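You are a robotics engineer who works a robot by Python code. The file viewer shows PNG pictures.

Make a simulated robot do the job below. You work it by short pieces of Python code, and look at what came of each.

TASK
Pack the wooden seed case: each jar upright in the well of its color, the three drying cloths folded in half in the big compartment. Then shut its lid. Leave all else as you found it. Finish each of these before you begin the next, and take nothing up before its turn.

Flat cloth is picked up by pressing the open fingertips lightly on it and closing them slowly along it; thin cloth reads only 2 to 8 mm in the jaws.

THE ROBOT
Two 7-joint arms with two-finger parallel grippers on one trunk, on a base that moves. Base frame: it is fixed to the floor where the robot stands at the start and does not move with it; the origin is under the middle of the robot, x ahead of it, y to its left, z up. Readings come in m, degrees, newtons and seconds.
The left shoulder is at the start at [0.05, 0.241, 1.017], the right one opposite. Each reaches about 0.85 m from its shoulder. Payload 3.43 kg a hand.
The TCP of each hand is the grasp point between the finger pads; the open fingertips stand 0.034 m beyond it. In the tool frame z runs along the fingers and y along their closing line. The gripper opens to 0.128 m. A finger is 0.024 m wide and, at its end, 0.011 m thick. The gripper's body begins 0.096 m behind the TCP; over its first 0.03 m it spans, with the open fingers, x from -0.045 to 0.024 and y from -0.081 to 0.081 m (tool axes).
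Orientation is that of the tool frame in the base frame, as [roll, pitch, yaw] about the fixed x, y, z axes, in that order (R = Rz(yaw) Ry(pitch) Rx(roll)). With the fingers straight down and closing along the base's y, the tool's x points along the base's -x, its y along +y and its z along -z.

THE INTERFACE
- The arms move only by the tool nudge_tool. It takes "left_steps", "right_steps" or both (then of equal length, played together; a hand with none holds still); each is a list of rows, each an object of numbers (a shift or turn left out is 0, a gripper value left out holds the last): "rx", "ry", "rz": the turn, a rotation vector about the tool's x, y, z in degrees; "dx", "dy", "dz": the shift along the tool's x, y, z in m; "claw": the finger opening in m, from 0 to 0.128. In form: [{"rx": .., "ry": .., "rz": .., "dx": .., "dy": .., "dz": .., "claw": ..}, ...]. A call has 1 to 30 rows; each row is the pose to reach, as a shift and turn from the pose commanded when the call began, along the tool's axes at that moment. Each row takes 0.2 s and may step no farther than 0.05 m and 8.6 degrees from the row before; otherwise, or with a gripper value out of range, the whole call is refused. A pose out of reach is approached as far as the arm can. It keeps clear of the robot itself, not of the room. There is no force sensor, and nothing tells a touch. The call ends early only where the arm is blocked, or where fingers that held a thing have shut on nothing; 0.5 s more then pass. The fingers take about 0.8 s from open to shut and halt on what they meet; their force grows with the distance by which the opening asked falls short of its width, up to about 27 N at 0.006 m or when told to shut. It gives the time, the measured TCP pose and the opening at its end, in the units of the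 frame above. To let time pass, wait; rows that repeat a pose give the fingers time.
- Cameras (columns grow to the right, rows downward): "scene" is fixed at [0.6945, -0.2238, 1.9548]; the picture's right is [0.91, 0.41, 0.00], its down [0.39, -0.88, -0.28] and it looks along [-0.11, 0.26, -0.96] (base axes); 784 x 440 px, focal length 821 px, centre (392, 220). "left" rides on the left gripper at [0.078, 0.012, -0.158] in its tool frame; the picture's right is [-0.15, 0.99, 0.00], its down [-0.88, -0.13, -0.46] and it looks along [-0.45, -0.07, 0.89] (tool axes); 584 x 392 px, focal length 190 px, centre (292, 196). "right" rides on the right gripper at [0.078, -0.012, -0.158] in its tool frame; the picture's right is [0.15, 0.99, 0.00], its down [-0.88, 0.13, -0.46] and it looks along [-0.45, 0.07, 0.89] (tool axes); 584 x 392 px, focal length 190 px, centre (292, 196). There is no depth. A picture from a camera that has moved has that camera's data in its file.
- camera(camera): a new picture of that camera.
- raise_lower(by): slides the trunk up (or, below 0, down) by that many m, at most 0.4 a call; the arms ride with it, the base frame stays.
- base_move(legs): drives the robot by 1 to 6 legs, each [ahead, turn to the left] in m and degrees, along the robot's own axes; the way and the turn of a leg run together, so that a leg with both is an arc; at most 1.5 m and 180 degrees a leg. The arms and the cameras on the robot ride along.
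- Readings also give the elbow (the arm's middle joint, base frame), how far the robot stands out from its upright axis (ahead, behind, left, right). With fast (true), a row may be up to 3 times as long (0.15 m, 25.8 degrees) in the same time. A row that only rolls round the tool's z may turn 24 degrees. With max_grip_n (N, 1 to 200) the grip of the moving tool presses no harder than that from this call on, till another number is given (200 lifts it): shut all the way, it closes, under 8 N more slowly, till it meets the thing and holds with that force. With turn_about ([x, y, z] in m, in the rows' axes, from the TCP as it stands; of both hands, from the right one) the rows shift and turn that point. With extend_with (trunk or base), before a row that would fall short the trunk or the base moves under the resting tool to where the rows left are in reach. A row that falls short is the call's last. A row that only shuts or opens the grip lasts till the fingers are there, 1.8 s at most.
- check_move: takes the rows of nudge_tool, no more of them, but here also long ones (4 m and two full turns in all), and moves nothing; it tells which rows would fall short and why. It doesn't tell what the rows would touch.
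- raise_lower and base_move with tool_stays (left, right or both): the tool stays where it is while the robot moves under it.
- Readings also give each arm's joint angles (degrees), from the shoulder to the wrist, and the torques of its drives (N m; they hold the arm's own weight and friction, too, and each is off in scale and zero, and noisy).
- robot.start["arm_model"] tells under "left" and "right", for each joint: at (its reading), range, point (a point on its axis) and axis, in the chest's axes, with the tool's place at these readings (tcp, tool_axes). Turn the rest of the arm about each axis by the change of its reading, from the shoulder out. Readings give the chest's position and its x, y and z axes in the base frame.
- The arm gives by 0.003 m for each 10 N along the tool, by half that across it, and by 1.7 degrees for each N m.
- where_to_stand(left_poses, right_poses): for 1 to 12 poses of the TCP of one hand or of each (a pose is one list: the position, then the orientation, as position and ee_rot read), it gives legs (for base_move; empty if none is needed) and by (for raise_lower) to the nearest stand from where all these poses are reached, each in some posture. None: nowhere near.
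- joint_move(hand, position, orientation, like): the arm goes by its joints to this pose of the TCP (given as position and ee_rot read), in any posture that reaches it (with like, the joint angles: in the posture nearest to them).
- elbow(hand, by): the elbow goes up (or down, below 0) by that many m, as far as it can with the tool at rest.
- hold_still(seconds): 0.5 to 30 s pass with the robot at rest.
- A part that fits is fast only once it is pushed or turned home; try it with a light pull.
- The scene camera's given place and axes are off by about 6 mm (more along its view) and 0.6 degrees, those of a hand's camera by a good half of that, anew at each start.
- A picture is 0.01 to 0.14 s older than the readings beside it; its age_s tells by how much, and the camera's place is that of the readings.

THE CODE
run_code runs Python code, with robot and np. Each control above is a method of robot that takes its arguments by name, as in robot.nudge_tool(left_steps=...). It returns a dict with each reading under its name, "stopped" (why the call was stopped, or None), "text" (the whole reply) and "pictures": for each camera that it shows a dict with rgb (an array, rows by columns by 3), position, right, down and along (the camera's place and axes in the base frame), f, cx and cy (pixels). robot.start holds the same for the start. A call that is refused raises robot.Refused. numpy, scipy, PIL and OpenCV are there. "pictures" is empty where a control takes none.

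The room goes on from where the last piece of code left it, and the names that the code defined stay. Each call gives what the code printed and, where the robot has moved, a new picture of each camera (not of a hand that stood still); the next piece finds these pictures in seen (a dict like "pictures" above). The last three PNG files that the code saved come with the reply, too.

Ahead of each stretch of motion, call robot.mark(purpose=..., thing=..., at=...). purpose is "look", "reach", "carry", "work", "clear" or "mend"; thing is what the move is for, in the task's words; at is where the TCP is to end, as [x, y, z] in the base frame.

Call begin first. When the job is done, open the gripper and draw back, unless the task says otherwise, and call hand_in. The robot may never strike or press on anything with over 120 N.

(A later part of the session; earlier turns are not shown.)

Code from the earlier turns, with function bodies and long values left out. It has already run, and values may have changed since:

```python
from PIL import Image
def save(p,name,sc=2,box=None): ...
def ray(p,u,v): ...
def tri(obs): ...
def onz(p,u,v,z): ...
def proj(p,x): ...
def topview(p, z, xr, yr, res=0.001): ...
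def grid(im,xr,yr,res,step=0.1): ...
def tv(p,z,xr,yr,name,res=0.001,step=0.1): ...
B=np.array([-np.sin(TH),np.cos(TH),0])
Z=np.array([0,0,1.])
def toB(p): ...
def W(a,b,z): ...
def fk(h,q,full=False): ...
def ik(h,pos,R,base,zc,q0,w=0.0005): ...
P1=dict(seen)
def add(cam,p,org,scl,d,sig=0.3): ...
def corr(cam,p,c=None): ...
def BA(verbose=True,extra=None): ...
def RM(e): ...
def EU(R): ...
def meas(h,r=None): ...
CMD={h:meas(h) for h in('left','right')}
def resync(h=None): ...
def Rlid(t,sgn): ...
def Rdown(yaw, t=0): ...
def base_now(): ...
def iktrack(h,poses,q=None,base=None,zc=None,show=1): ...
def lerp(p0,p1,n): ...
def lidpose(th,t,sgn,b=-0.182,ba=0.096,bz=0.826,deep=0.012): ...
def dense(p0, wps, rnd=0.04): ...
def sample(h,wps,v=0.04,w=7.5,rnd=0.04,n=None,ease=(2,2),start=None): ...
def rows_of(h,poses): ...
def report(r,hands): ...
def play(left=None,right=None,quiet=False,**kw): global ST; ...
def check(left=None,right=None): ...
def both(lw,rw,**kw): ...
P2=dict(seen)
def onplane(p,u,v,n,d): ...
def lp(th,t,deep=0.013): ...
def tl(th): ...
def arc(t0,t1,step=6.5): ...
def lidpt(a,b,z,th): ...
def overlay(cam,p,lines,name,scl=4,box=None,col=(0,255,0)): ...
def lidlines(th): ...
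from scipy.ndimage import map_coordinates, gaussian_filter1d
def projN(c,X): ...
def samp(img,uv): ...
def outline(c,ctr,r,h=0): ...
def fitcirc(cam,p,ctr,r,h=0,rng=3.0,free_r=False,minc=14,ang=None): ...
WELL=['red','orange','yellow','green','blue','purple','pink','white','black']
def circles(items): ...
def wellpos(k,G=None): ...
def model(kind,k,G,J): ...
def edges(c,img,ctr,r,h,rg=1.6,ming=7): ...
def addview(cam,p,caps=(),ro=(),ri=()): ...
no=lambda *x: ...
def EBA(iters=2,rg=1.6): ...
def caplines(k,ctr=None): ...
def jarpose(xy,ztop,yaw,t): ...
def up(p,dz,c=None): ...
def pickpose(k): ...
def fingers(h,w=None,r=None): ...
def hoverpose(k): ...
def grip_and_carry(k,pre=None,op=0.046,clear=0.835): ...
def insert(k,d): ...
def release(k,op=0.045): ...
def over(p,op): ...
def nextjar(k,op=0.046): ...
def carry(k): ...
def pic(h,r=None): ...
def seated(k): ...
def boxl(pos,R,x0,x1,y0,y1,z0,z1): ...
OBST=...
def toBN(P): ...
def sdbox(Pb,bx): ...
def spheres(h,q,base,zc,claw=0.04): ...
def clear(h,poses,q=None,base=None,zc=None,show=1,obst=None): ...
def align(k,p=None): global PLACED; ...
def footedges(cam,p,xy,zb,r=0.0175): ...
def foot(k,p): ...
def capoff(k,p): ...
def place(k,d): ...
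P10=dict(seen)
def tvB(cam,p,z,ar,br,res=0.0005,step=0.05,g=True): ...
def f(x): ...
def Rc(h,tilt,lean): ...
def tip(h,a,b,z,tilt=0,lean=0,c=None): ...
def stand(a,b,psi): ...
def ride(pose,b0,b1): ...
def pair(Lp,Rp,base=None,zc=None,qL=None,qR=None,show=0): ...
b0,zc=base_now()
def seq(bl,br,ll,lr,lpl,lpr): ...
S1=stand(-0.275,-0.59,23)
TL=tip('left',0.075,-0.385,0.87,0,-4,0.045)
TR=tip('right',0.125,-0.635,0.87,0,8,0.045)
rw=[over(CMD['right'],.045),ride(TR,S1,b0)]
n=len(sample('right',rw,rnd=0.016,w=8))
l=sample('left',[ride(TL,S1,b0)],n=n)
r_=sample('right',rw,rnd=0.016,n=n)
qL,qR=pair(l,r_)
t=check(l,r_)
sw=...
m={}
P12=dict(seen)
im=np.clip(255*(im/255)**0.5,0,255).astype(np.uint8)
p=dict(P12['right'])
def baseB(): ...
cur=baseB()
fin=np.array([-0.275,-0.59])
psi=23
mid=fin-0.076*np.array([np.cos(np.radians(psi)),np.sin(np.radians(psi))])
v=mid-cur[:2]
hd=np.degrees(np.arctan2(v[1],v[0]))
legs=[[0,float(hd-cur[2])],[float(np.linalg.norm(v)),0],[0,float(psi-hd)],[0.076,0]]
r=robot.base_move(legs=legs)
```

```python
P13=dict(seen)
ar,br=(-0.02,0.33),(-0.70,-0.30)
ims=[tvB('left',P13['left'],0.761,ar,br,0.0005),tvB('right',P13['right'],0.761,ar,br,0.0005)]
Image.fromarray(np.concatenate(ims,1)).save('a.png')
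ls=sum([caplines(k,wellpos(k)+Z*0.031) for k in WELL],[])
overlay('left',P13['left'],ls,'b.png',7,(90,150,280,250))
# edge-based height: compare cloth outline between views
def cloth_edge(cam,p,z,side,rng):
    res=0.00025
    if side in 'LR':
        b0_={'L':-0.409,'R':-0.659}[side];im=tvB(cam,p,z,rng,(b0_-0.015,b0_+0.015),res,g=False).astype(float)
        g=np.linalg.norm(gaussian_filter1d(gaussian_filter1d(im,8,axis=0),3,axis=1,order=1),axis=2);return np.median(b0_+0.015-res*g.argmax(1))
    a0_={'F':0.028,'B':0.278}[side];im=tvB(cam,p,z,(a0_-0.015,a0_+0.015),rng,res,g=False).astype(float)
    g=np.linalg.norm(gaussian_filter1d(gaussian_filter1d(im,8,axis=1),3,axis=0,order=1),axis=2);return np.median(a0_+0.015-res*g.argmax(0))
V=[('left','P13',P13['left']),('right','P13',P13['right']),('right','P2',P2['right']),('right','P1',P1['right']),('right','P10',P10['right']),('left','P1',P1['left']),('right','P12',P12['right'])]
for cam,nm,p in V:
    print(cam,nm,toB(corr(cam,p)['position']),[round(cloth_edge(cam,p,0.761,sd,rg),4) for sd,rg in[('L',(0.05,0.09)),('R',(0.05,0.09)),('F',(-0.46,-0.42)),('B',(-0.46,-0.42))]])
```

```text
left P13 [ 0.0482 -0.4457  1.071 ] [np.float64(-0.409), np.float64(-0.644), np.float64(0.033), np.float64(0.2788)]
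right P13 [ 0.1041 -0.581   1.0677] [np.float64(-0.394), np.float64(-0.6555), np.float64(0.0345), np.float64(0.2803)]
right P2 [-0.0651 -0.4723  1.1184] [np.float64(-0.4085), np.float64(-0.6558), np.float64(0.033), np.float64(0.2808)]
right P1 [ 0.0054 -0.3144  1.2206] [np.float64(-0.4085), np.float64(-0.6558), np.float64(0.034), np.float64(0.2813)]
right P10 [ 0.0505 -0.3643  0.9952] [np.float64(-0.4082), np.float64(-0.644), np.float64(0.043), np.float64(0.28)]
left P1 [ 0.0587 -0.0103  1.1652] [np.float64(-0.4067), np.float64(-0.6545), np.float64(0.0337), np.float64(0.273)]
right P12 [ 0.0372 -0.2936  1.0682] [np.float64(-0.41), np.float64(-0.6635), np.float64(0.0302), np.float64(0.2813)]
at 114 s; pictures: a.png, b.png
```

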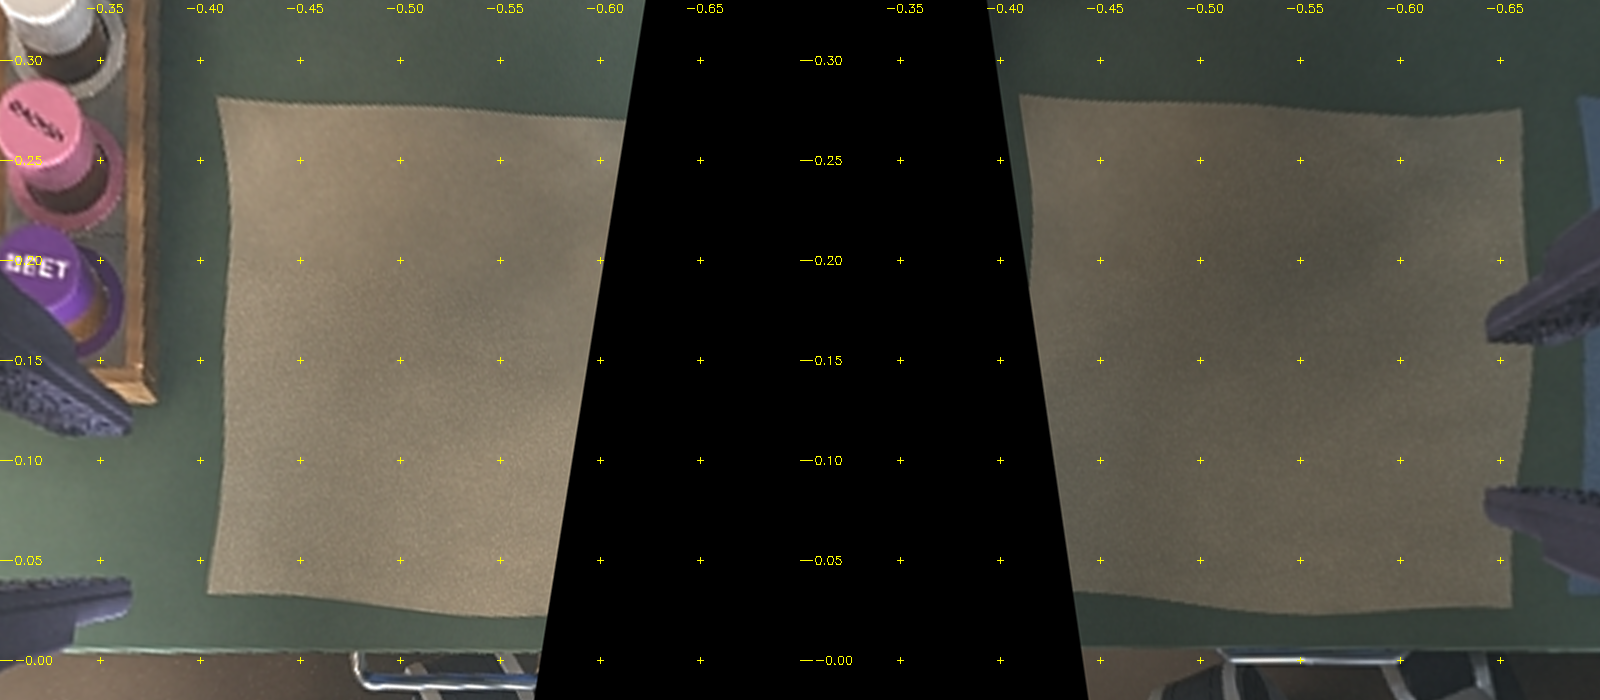

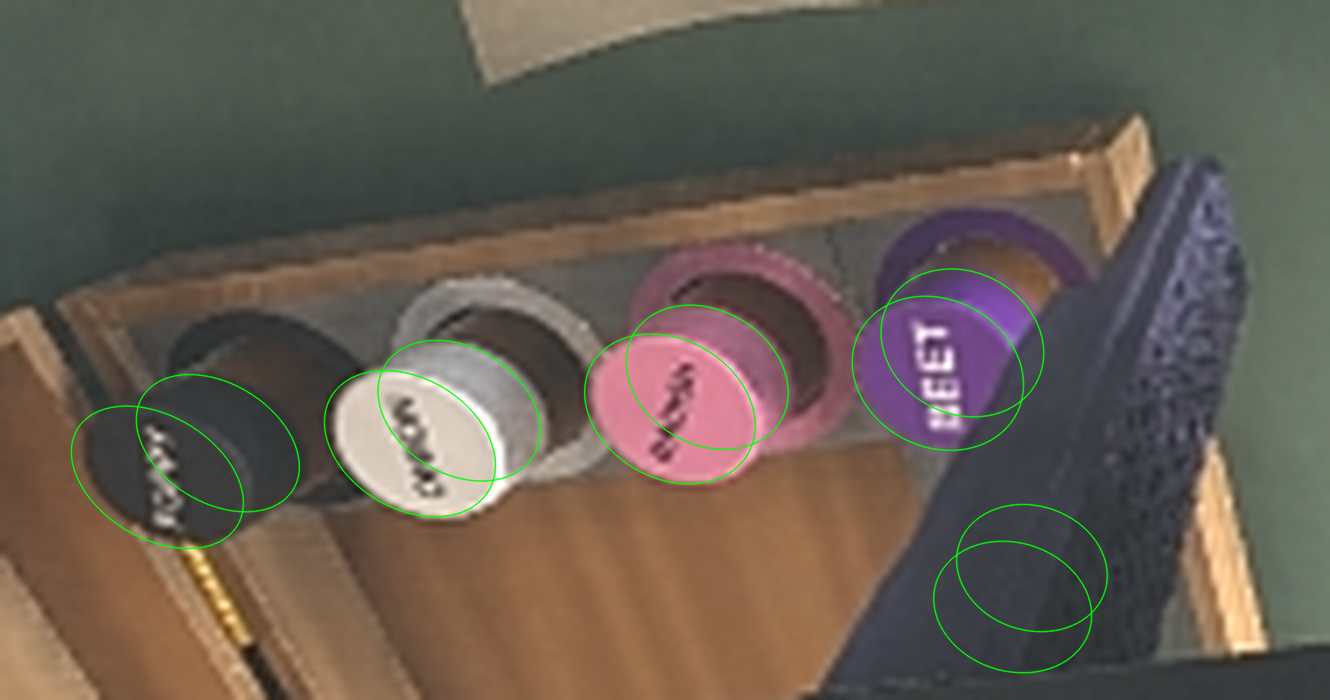

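```python
OP=0.046
def two(lw,rw,**kw):
    n=kw.pop('n',None) or max(len(sample('left',lw,**kw)),len(sample('right',rw,**kw)))
    return sample('left',lw,n=n,**kw),sample('right',rw,n=n,**kw)
def tipB(h,r=None): p,R=meas(h,r);return toB(p+0.034*R[:,2])
PIN={'left':(0.157,-0.430,-4),'right':(0.151,-0.646,4)}
def pin(h,z,c=OP,tilt=0): a,b,ln=PIN[h];return tip(h,a,b,z,tilt,ln,c)
ZP=0.759
l,r_=two([pin('left',0.80),pin('left',0.768)],[pin('right',0.80),pin('right',0.768)],v=0.03,rnd=0.02,ease=(2,1))
l+=[pin('left',z) for z in(0.762,ZP)];r_+=[pin('right',z) for z in(0.762,ZP)]
pair(l,r_);t=check(l,r_);print(t)
if 'every row' in t:
    r=play(l,r_,max_grip_n=20)
    print(tipB('left'),tipB('right'),r['left_joint torques'],r['right_joint torques'])
```

```text
left worst {'shelf': (0.05, 4)} max ikerr 0.0
right worst {'shelf': (0.051, 3)} max ikerr 0.0
arm-arm 0.045 6 torso 0.125 5
every row is in reach
left B [ 0.1574 -0.428   0.7955] err mm [ 0.4 -0.3  2.6] deg [0.1 0.  0.1] w 0.0451 q [109.7, 4.5, -114.8, 79.6, -62.3, 69.7, -46.5]
right B [ 0.1511 -0.6486  0.796 ] err mm [ 0.1 -0.2  3.1] deg [0.1 0.  0.2] w 0.0451 q [121.3, 55.8, -123.6, 123.8, -78.9, 71.0, -6.3]
t 116.1 stopped None chest [0.2367, -0.4757, 1.0169]
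[ 0.1574 -0.4303  0.7616] [ 0.1511 -0.6461  0.7621] [17.76, 0.04, 4.0, -0.85, -0.35, 0.25, 0.11] [9.2, -6.07, 3.56, -2.28, 0.03, -0.12, 0.02]
at 116 s; pictures: scene, right, left
```

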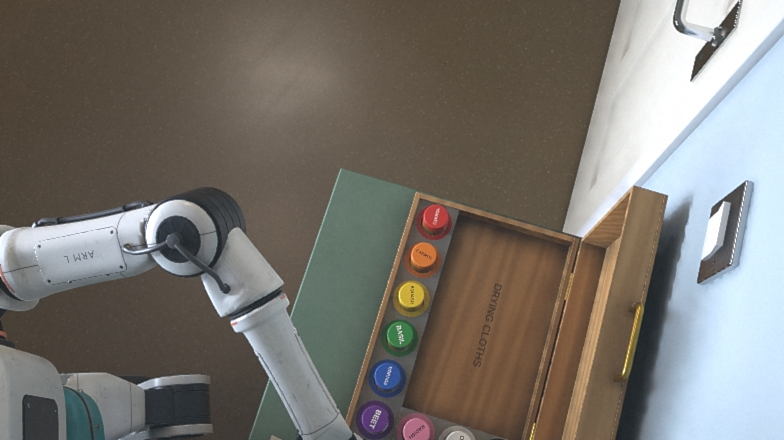

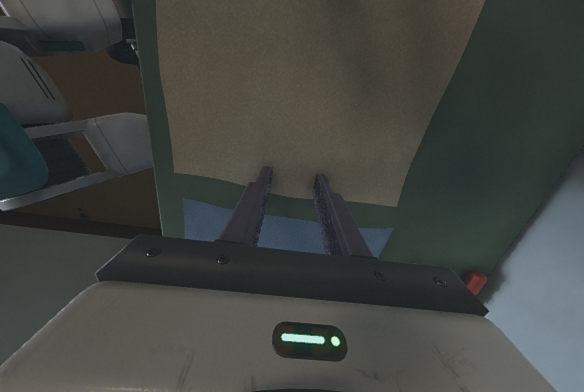

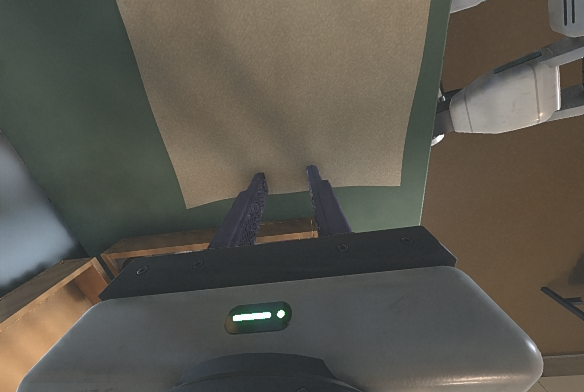

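```python
robot.mark(purpose="work",thing="beige drying cloth (pinch its middle line)",at=list(CMD['left'][0]))
cl=[0.040,0.034,0.028,0.022,0.016,0.010,0.0,0.0,0.0]
zs=[0.7594,0.7597,0.7599,0.7600,0.7601,0.7602,0.7603,0.7604,0.7605]
r=play([pin('left',z,c) for z,c in zip(zs,cl)],[pin('right',z+0.0003,c) for z,c in zip(zs,cl)],max_grip_n=20)
print(tipB('left'),tipB('right'))
```

```text
left B [ 0.1563 -0.4276  0.7956] err mm [-0.7 -0.   1.2] deg [-0.1  0.1  0.2] w 0.0022 q [109.7, 4.9, -114.6, 80.0, -62.4, 69.6, -46.4]
right B [ 0.1507 -0.6479  0.7961] err mm [-0.4  0.4  1.4] deg [ 0.1 -0.1  0.3] w 0.0022 q [121.2, 55.8, -123.5, 124.0, -79.0, 71.0, -6.1]
t 121.7 stopped None chest [0.2369, -0.4756, 1.0167]
[ 0.1563 -0.43    0.7617] [ 0.1507 -0.6455  0.7622]
at 122 s; pictures: scene, right, left
```

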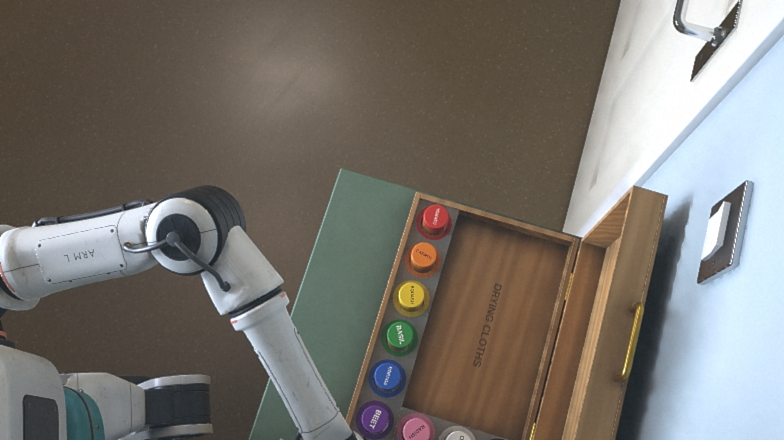

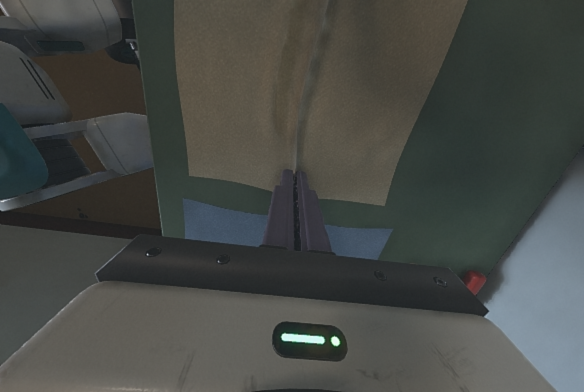

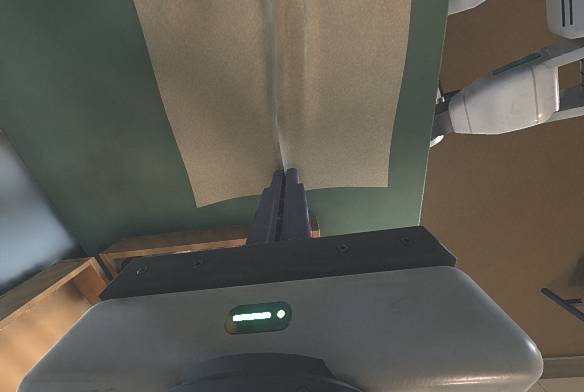

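```python
P14=dict(seen)
SEP=PIN['left'][1]-PIN['right'][1];print(SEP)
def ph(a,bc,z,tilt,ll,lr,c=0.0,sep=None,da=0):
    sep=sep or SEP
    return tip('left',a+da,bc+sep/2,z,tilt,ll,c),tip('right',a-da,bc-sep/2,z,tilt,lr,c)
def two2(ps,**kw): return two([p[0] for p in ps],[p[1] for p in ps],**kw)
bc=(PIN['left'][1]+PIN['right'][1])/2
l,r_=two2([ph(0.154,bc,0.85,4,-4,4,da=0.002),ph(0.152,bc,0.955,20,-4,5)],v=0.025,rnd=0.03,ease=(3,3))
pair(l,r_);t=check(l,r_);print(len(l),t)
if 'every row' in t:
    robot.mark(purpose="carry",thing="beige drying cloth",at=list(W(0.24,-0.058,0.81)))
    r=play(l,r_)
```

```text
0.21600000000000003
left worst {'shelf': (0.048, 3)} max ikerr 0.0
right worst {'shelf': (0.053, 3)} max ikerr 0.0
arm-arm 0.045 3 torso 0.12 6
11 every row is in reach
left B [ 0.1408 -0.4277  0.9871] err mm [ 0.4 -0.   0.2] deg [ 0.1 -0.1  0.1] w 0.0022 q [132.9, 15.9, -105.9, 95.2, -62.5, 69.5, -38.6]
right B [ 0.1403 -0.6489  0.9874] err mm [-0.1  0.   0.6] deg [-0.   0.3 -0.1] w 0.0019 q [145.4, 54.9, -108.4, 127.3, -68.7, 89.7, -0.1]
t 124.5 stopped None chest [0.2373, -0.4755, 1.0166]
at 125 s; pictures: scene, right, left
```

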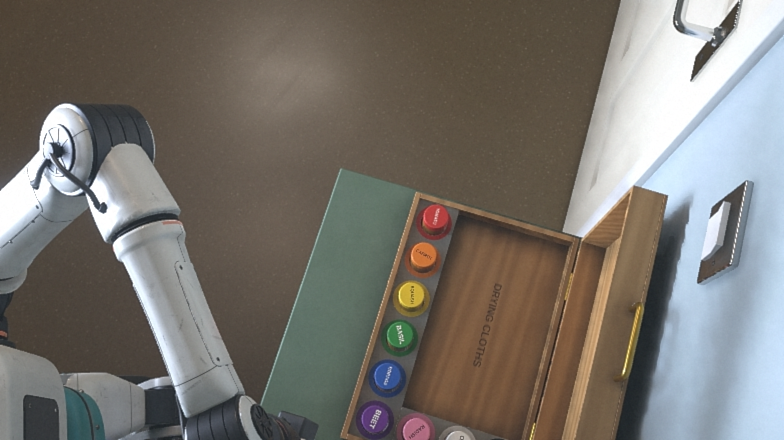

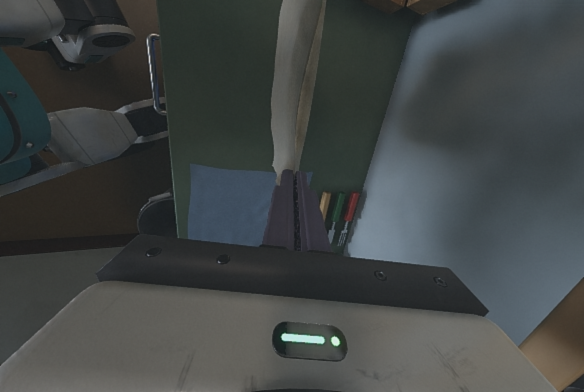

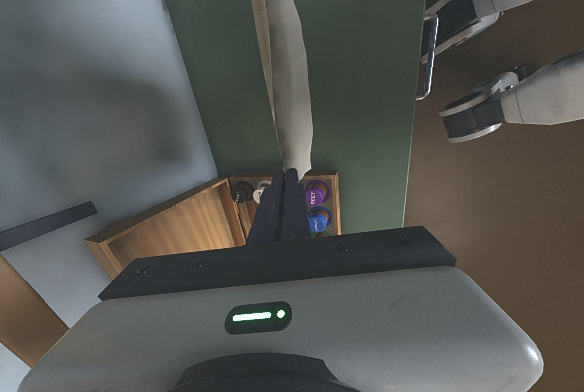

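```python
P15=dict(seen)
def gam(p,g=0.6): return np.clip(255*(p['rgb']/255.)**g,0,255).astype(np.uint8)
Image.fromarray(np.concatenate([np.array(Image.fromarray(gam(P15[h])).crop((230,0,350,200)).resize((720,1200),Image.LANCZOS)) for h in('left','right')],1)).save('a.png')
c=corr('left',P15['left']);print(toB(c['position']))
for uv in[(252,0),(262,60),(272,125),(296,0),(308,70),(313,130),(268,0),(272,60)]: print('L',uv,toB(onz(c,*uv,0.853)),toB(onz(c,*uv,0.96)))
for uv in[(93,201),(97,213),(0,232),(0,251)]: print('strut',uv,toB(onplane(c,*uv,B,B@W(0,-0.405,0))))
for uv in[(0,254),(66,325),(25,370),(0,342)]: print('shelf',uv,toB(onz(c,*uv,1.122)))
c=corr('right',P15['right']);print(toB(c['position']))
for uv in[(281,0),(274,70),(272,130),(327,0),(315,70),(305,140),(323,0)]: print('R',uv,toB(onz(c,*uv,0.853)),toB(onz(c,*uv,0.96)))
for uv in[(583,303),(526,343),(583,375)]: print('shelf',uv,toB(onz(c,*uv,1.122)))
```

```text
[ 0.0675 -0.4926  1.1375]
L (252, 0) [ 0.2084 -0.6327  0.853 ] [ 0.1554 -0.58    0.96  ]
L (262, 60) [ 0.2089 -0.5693  0.853 ] [ 0.1557 -0.5404  0.96  ]
L (272, 125) [ 0.211 -0.484  0.853] [ 0.157  -0.4872  0.96  ]
L (296, 0) [ 0.1514 -0.6163  0.853 ] [ 0.1198 -0.5698  0.96  ]
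L (308, 70) [ 0.145  -0.5443  0.853 ] [ 0.1159 -0.5249  0.96  ]
L (313, 130) [ 0.1461 -0.4692  0.853 ] [ 0.1165 -0.478   0.96  ]
L (268, 0) [ 0.1868 -0.6265  0.853 ] [ 0.1419 -0.5761  0.96  ]
L (272, 60) [ 0.1938 -0.566   0.853 ] [ 0.1463 -0.5384  0.96  ]
strut (93, 201) [ 0.5259 -0.405   0.9809]
strut (97, 213) [ 0.433  -0.405   1.0158]
strut (0, 232) [ 0.5366 -0.405   1.0798]
strut (0, 251) [ 0.4361 -0.405   1.1005]
shelf (0, 254) [ 0.2277 -0.4532  1.122 ]
shelf (66, 325) [ 0.2273 -0.4021  1.122 ]
shelf (25, 370) [-0.7647 -1.0003  1.122 ]
shelf (0, 342) [-1.5834 -1.2889  1.122 ]
[ 0.0762 -0.5846  1.1353]
R (281, 0) [ 0.1483 -0.4604  0.853 ] [ 0.121  -0.5074  0.96  ]
R (274, 70) [ 0.1476 -0.5302  0.853 ] [ 0.1205 -0.5508  0.96  ]
R (272, 130) [ 0.1527 -0.6039  0.853 ] [ 0.1237 -0.5966  0.96  ]
R (327, 0) [ 0.2063 -0.4436  0.853 ] [ 0.157 -0.497  0.96 ]
R (315, 70) [ 0.2052 -0.5184  0.853 ] [ 0.1564 -0.5435  0.96  ]
R (305, 140) [ 0.2074 -0.6127  0.853 ] [ 0.1577 -0.602   0.96  ]
R (323, 0) [ 0.2009 -0.4452  0.853 ] [ 0.1537 -0.498   0.96  ]
shelf (583, 303) [ 0.3247 -0.678   1.122 ]
shelf (526, 343) [ 0.251  -0.6898  1.122 ]
shelf (583, 375) [-0.3507 -0.3406  1.122 ]
at 125 s; pictures: a.png
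```

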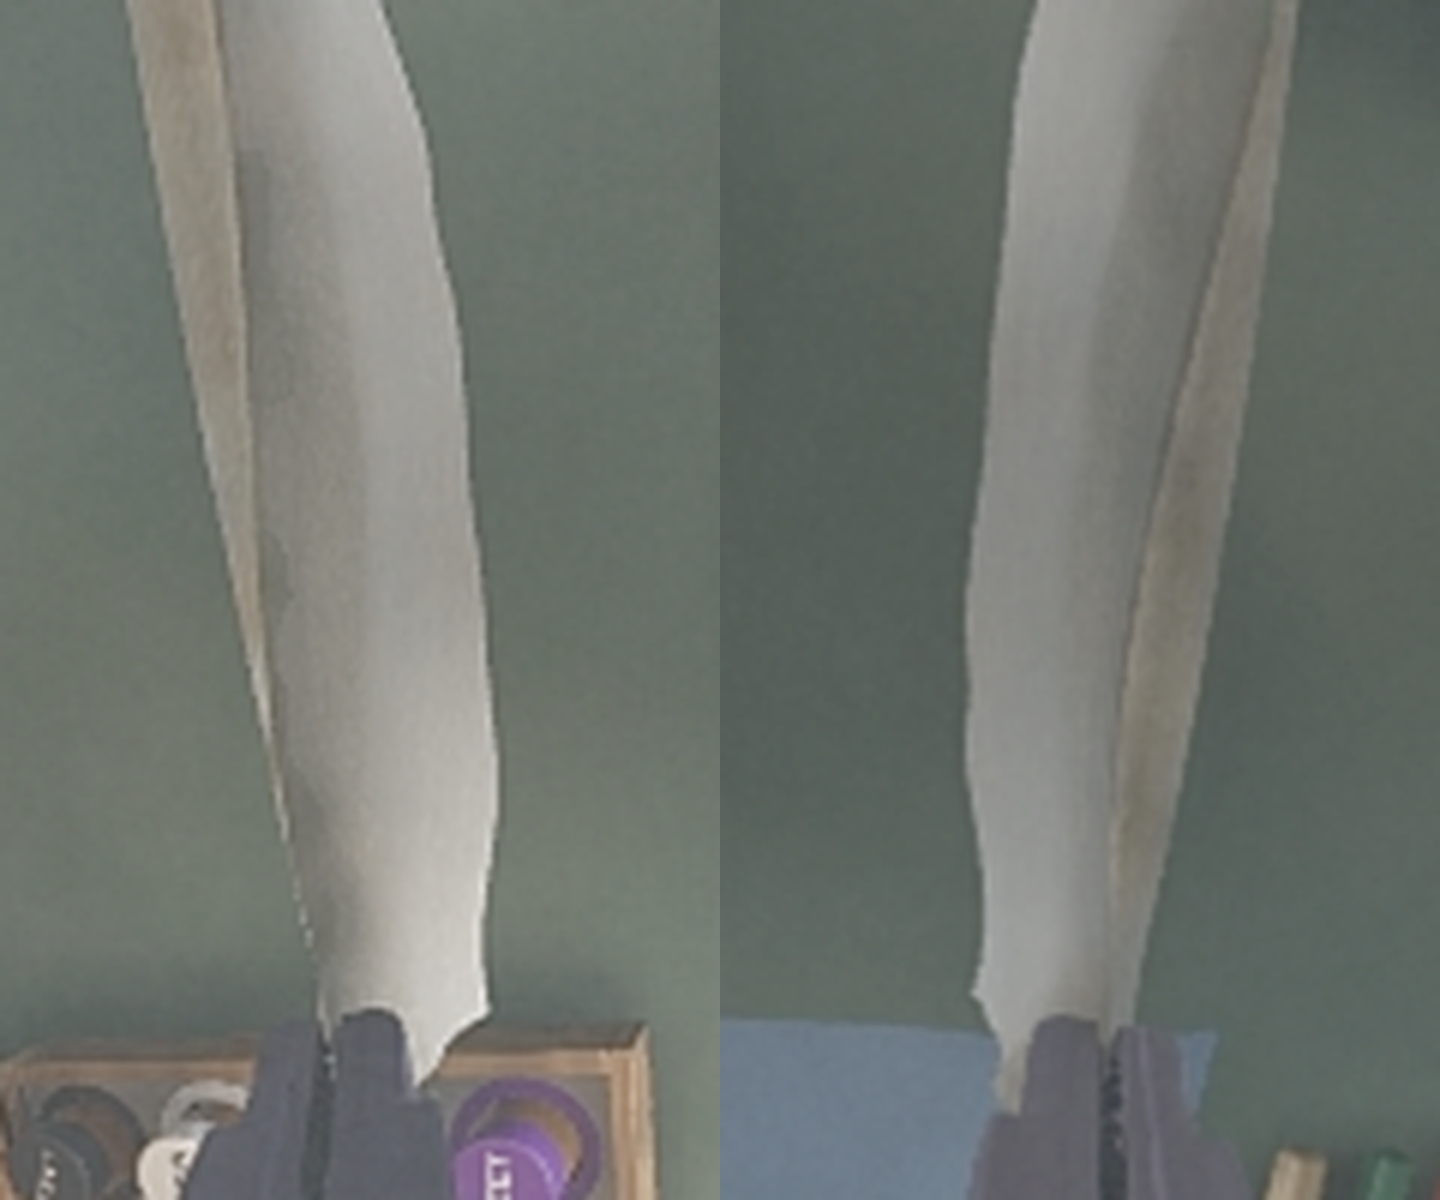

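```python
OBST['shelf']=((0.225,0.46),(-1.3,-0.380),(1.120,1.45))
BC=-0.169
def carrypath(start_b):
    return [ph(0.165,max(start_b,-0.33),0.958,27,-3,7),ph(0.235,BC,0.952,34,-2,9),ph(0.345,BC,0.886,42,-2,10)]
def laypath(zf,aend=0.242,a0=0.345):
    return [ph(a0-0.004,BC,zf+0.100,41,-2,10),ph(0.30,BC,zf+0.062,33,-2,10),ph(aend+0.012,BC,zf+0.020,24,-2,10),ph(aend,BC,zf+0.012,22,-2,10)]
l,r_=two2(carrypath(-0.5),v=0.03,rnd=[0.05,0.03],ease=(3,4))
l2=[p[0] for p in laypath(0.7675)];r2=[p[1] for p in laypath(0.7675)]
pair(l+l2,r_+r2,show=4);t=check(l+l2,r_+r2);print(len(l),t)
for i in range(0,len(l),2): print(toB(l[i][0]+0.034*l[i][1][:,2]),toB(r_[i][0]+0.034*r_[i][1][:,2]))
```

```text
0 [ 133.   17. -106.   96.  -63.   69.  -39.] ikerr 0.0 shelf 0.057
4 [ 132.   30. -109.   99.  -67.   69.  -48.] ikerr 0.0 shelf 0.073
8 [ 130.   42. -112.   95.  -70.   68.  -64.] ikerr 0.0 shelf 0.16
12 [ 123.   45. -112.   78.  -70.   65.  -83.] ikerr 0.0 lidT 0.158
16 [ 111.   37. -109.   57.  -67.   56.  -96.] ikerr 0.0 lidL 0.07
20 [ 103.   29. -106.   45.  -65.   50. -102.] ikerr 0.0 lidL 0.034
24 [ 103.   35. -114.   57.  -68.   60.  -96.] ikerr 0.0 lidL 0.115
left worst {'shelf': (0.057, 0), 'lidL': (0.034, 20), 'lidB': (0.046, 20)} max ikerr 0.0
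0 [ 145.   54. -108.  127.  -69.   89.    1.] ikerr 0.0 shelf 0.057
4 [ 141.   35. -107.  119.  -72.   82.    9.] ikerr 0.0 shelf 0.059
8 [ 136.   15. -107.  102.  -76.   79.   12.] ikerr 0.0 shelf 0.056
12 [ 129.   -2. -109.   76.  -80.   76.    5.] ikerr 0.0 shelf 0.034
16 [ 119.  -11. -116.   58.  -88.   69.   -1.] ikerr 0.0 shelf 0.061
20 [ 113.  -11. -120.   53.  -93.   63.   -3.] ikerr 0.0 shelf 0.044
24 [ 107.   -9. -116.   61.  -84.   64.    1.] ikerr 0.0 shelf 0.073
right worst {'shelf': (0.034, 12), 'bracket': (0.059, 20), 'lidT': (0.078, 20), 'lidB': (0.045, 20)} max ikerr 0.0
arm-arm 0.048 0 torso 0.073 38
21 every row is in reach
[ 0.1525 -0.4228  0.9551] [ 0.1525 -0.6388  0.9551]
[ 0.1547 -0.3871  0.9556] [ 0.1547 -0.603   0.9556]
[ 0.1583 -0.3298  0.9564] [ 0.1583 -0.5457  0.9564]
[ 0.1619 -0.2726  0.9572] [ 0.1619 -0.4884  0.9572]
[ 0.1711 -0.2159  0.9573] [ 0.1711 -0.4318  0.9573]
[ 0.1911 -0.1619  0.9557] [ 0.1912 -0.3777  0.9557]
[ 0.2142 -0.109   0.9537] [ 0.2143 -0.3247  0.9537]
[ 0.2457 -0.0639  0.9449] [ 0.246  -0.2798  0.9447]
[ 0.2954 -0.061   0.9157] [ 0.2956 -0.277   0.9156]
[ 0.3301 -0.061   0.8949] [ 0.3302 -0.277   0.8949]
[ 0.345 -0.061  0.886] [ 0.345 -0.277  0.886]
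at 126 s; pictures: scene
```

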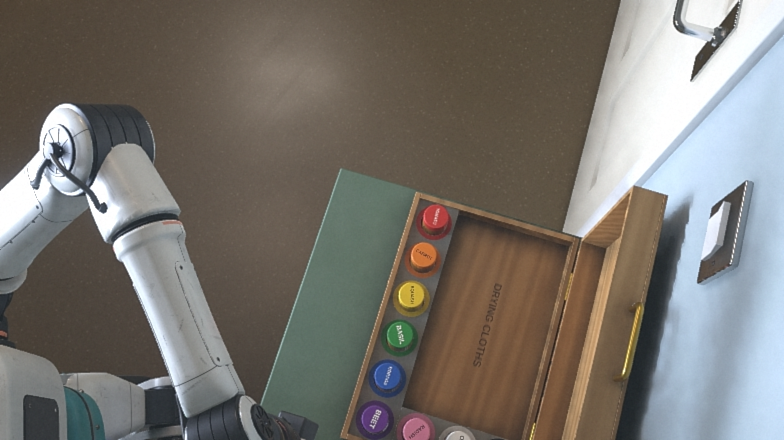

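```python
r=play(l,r_)
```

```text
left B [ 0.3224 -0.06    0.9112] err mm [ 0.2 -0.1 -0.1] deg [-0.   0.2 -0.2] w 0.0022 q [102.4, 29.2, -104.1, 44.6, -67.1, 51.2, -102.3]
right B [ 0.3226 -0.2827  0.9111] err mm [-0.   0.2  0.2] deg [ 0.   0.2 -0.1] w 0.0022 q [113.6, -11.4, -120.4, 52.7, -91.8, 62.9, -3.2]
t 130.3 stopped None chest [0.2373, -0.4755, 1.0163]
at 130 s; pictures: scene, right, left
```

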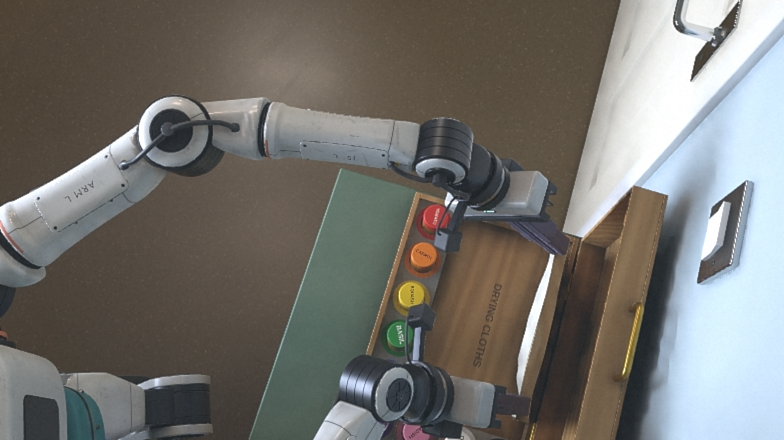

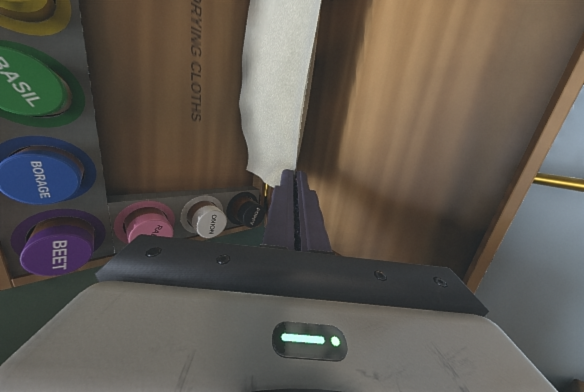

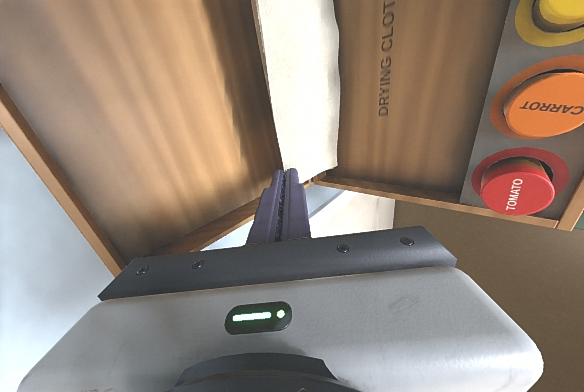

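```python
P16=dict(seen)
save(P16['scene'],'a.png',5,(470,200,620,440))
cs=corr('scene',P16['scene']);cl_=corr('left',P16['left']);cr=corr('right',P16['right'])
print('left corner',toB(tri([(cs,549.5,255),(cl_,337.5,167)])[0]))
for c,uv in[(cl_,(337.5,167)),(cl_,(340,100)),(cl_,(336,30)),(cr,(247,170)),(cr,(239,103)),(cr,(245,30))]:
    print([toB(onz(c,*uv,z))[:2] for z in(0.77,0.78,0.79)])
for uv in[(541,278),(530,316),(520,350),(517,385)]: print(toB(onz(cs,*uv,0.78)))
```

```text
left corner [ 0.3462 -0.041   0.7769]
[array([ 0.3504, -0.0378]), array([ 0.3444, -0.0415]), array([ 0.3384, -0.0451])]
[array([ 0.3417, -0.131 ]), array([ 0.3361, -0.1309]), array([ 0.3304, -0.1309])]
[array([ 0.3435, -0.2051]), array([ 0.3378, -0.2022]), array([ 0.3321, -0.1992])]
[array([ 0.3604, -0.2906]), array([ 0.3543, -0.2883]), array([ 0.3483, -0.2861])]
[array([ 0.3407, -0.1987]), array([ 0.3355, -0.2   ]), array([ 0.3302, -0.2014])]
[array([ 0.3435, -0.1156]), array([ 0.3381, -0.1202]), array([ 0.3327, -0.1247])]
[ 0.3422 -0.0799  0.78  ]
[ 0.3402 -0.1389  0.78  ]
[ 0.3383 -0.1905  0.78  ]
[ 0.3463 -0.2394  0.78  ]
at 130 s; pictures: a.png
```

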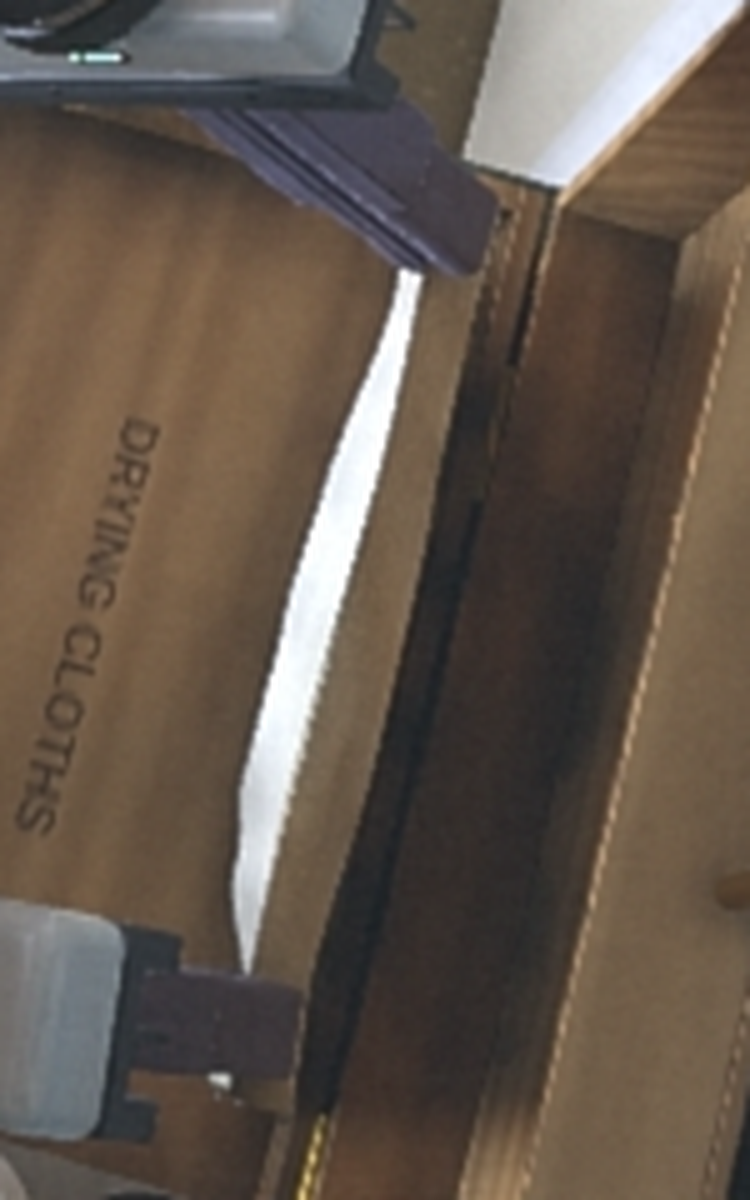

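```python
def laypath(zf):
    return [ph(0.334,BC,zf+0.107,40,-2,10),ph(0.310,BC,zf+0.088,36,-2,10),ph(0.278,BC,zf+0.057,28,-2,10),ph(0.250,BC,zf+0.028,21,-2,10),ph(0.236,BC,zf+0.011,17,-2,10)]
l,r_=two2(laypath(0.7675),v=0.014,rnd=0.01,ease=(2,2))
pair(l,r_);t=check(l,r_);print(len(l),t)
if 'every row' in t: r=play(l,r_)
```

```text
left worst {'lidL': (0.036, 0), 'lidB': (0.049, 0)} max ikerr 0.0
right worst {'shelf': (0.045, 0), 'bracket': (0.061, 0), 'lidB': (0.048, 0)} max ikerr 0.0
arm-arm 0.06 11 torso 0.094 12
12 every row is in reach
left B [ 0.226  -0.0596  0.8117] err mm [-0.1  0.2  0.7] deg [ 0.1 -0.2 -0.2] w 0.0022 q [101.8, 31.6, -113.3, 50.8, -67.2, 66.7, -98.0]
right B [ 0.2257 -0.2826  0.8107] err mm [-0.6  0.2  0.2] deg [ 0.1 -0.2 -0.1] w 0.0019 q [105.0, -8.8, -113.1, 57.2, -80.2, 66.2, -3.5]
t 133.6 stopped None chest [0.2373, -0.4755, 1.0161]
at 134 s; pictures: scene, right, left
```

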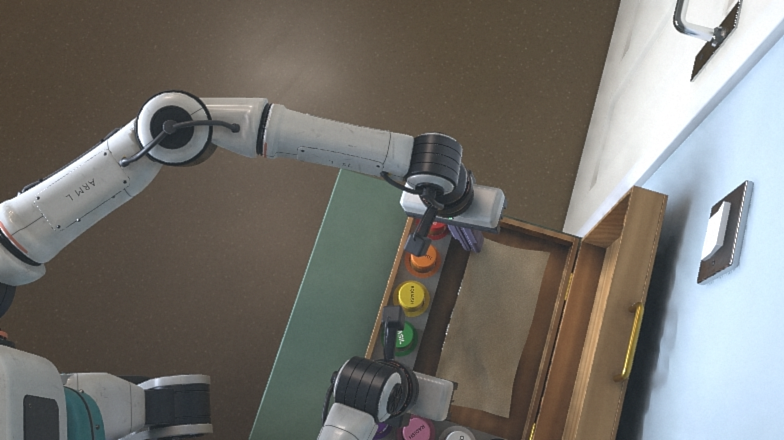

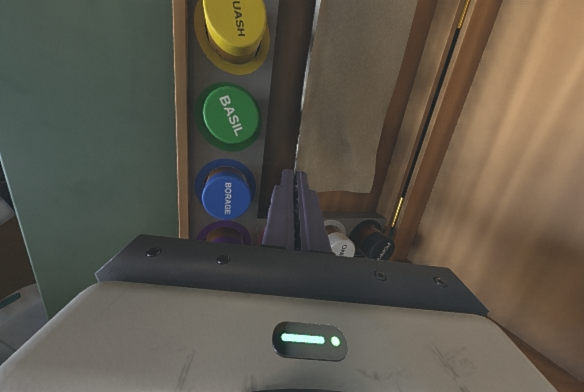

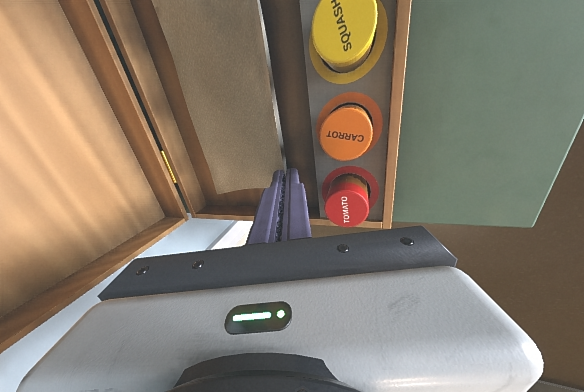

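```python
P17=dict(seen)
def letgo(zf,name,aend=0.236):
    robot.mark(purpose="clear",thing=name,at=list(ph(aend-0.014,BC,0.855,19,-2,10)[0][0]))
    p0=ph(aend,BC,zf+0.012,17,-2,10,0.016)
    l,r_=[p0[0]],[p0[1]]
    for da,z,t,c in[(-.001,zf+.017,17,.016),(-.004,zf+.028,17,.016),(-.008,zf+.044,17,.016),(-.011,0.832,18,.016),(-.013,0.848,19,.02),(-.014,0.855,19,.024)]:
        p=ph(aend+da,BC,z,t,-2,10,c);l.append(p[0]);r_.append(p[1])
    pair(l,r_);t=check(l,r_);print(t)
    if 'every row' in t: return play(l,r_)
r=letgo(0.7675,"beige drying cloth")
```

```text
left worst {} max ikerr 0.0
right worst {'shelf': (0.061, 4)} max ikerr 0.0
arm-arm 0.06 0 torso 0.098 13
every row is in reach
left B [ 0.2112 -0.0595  0.8879] err mm [0.2 0.3 0.8] deg [-0.2  0.2 -0.2] w 0.0241 q [109.6, 35.2, -111.3, 55.5, -67.4, 72.8, -96.0]
right B [ 0.2113 -0.2829  0.8869] err mm [0.2 0.  0.2] deg [-0.   0.4 -0. ] w 0.0241 q [112.7, -8.4, -108.7, 58.8, -77.5, 72.7, -3.6]
t 135.7 stopped None chest [0.2374, -0.4755, 1.0161]
at 136 s; pictures: scene, right, left
```

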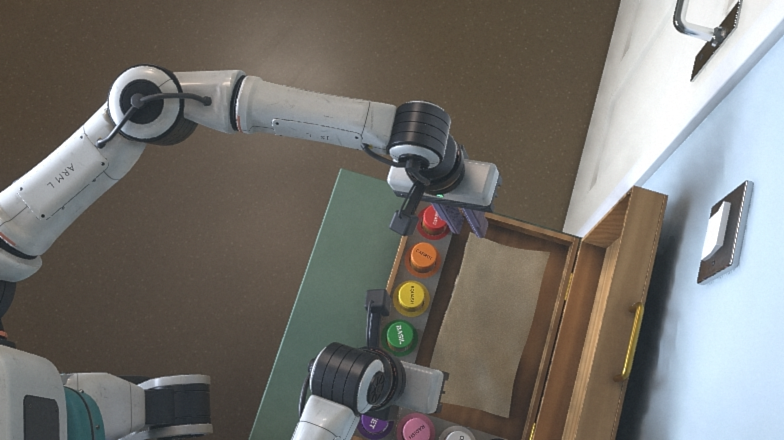

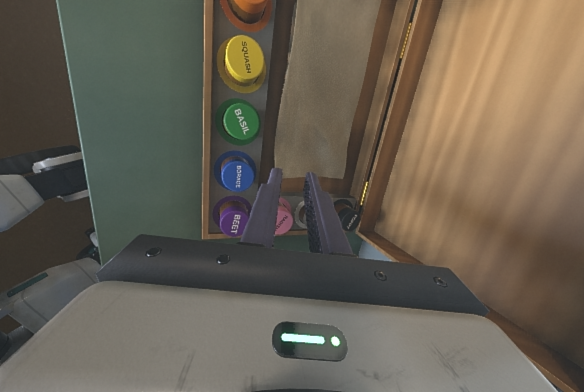

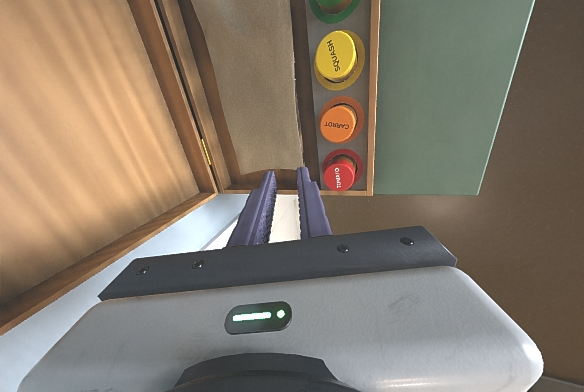

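```python
P18=dict(seen)
def inspect(P,z=0.771):
    ar,br=(0.17,0.39),(-0.335,0.0)
    ims=[tvB(h,dict(P[h],rgb=gam(P[h],0.75)),z,ar,br,0.0004) for h in('scene','left','right')]
    Image.fromarray(np.concatenate([np.concatenate(ims[:2],1),np.concatenate([ims[2],ims[2]*0],1)],0)).save('a.png')
inspect(P18)
Image.fromarray(np.concatenate([np.array(Image.fromarray(gam(P18[h],0.75)).crop(bx).resize((840,1400),Image.LANCZOS)) for h,bx in(('left',(190,0,310,200)),('right',(265,0,385,200)))],1)).save('b.png')
```

```text
at 136 s; pictures: a.png, b.png
```

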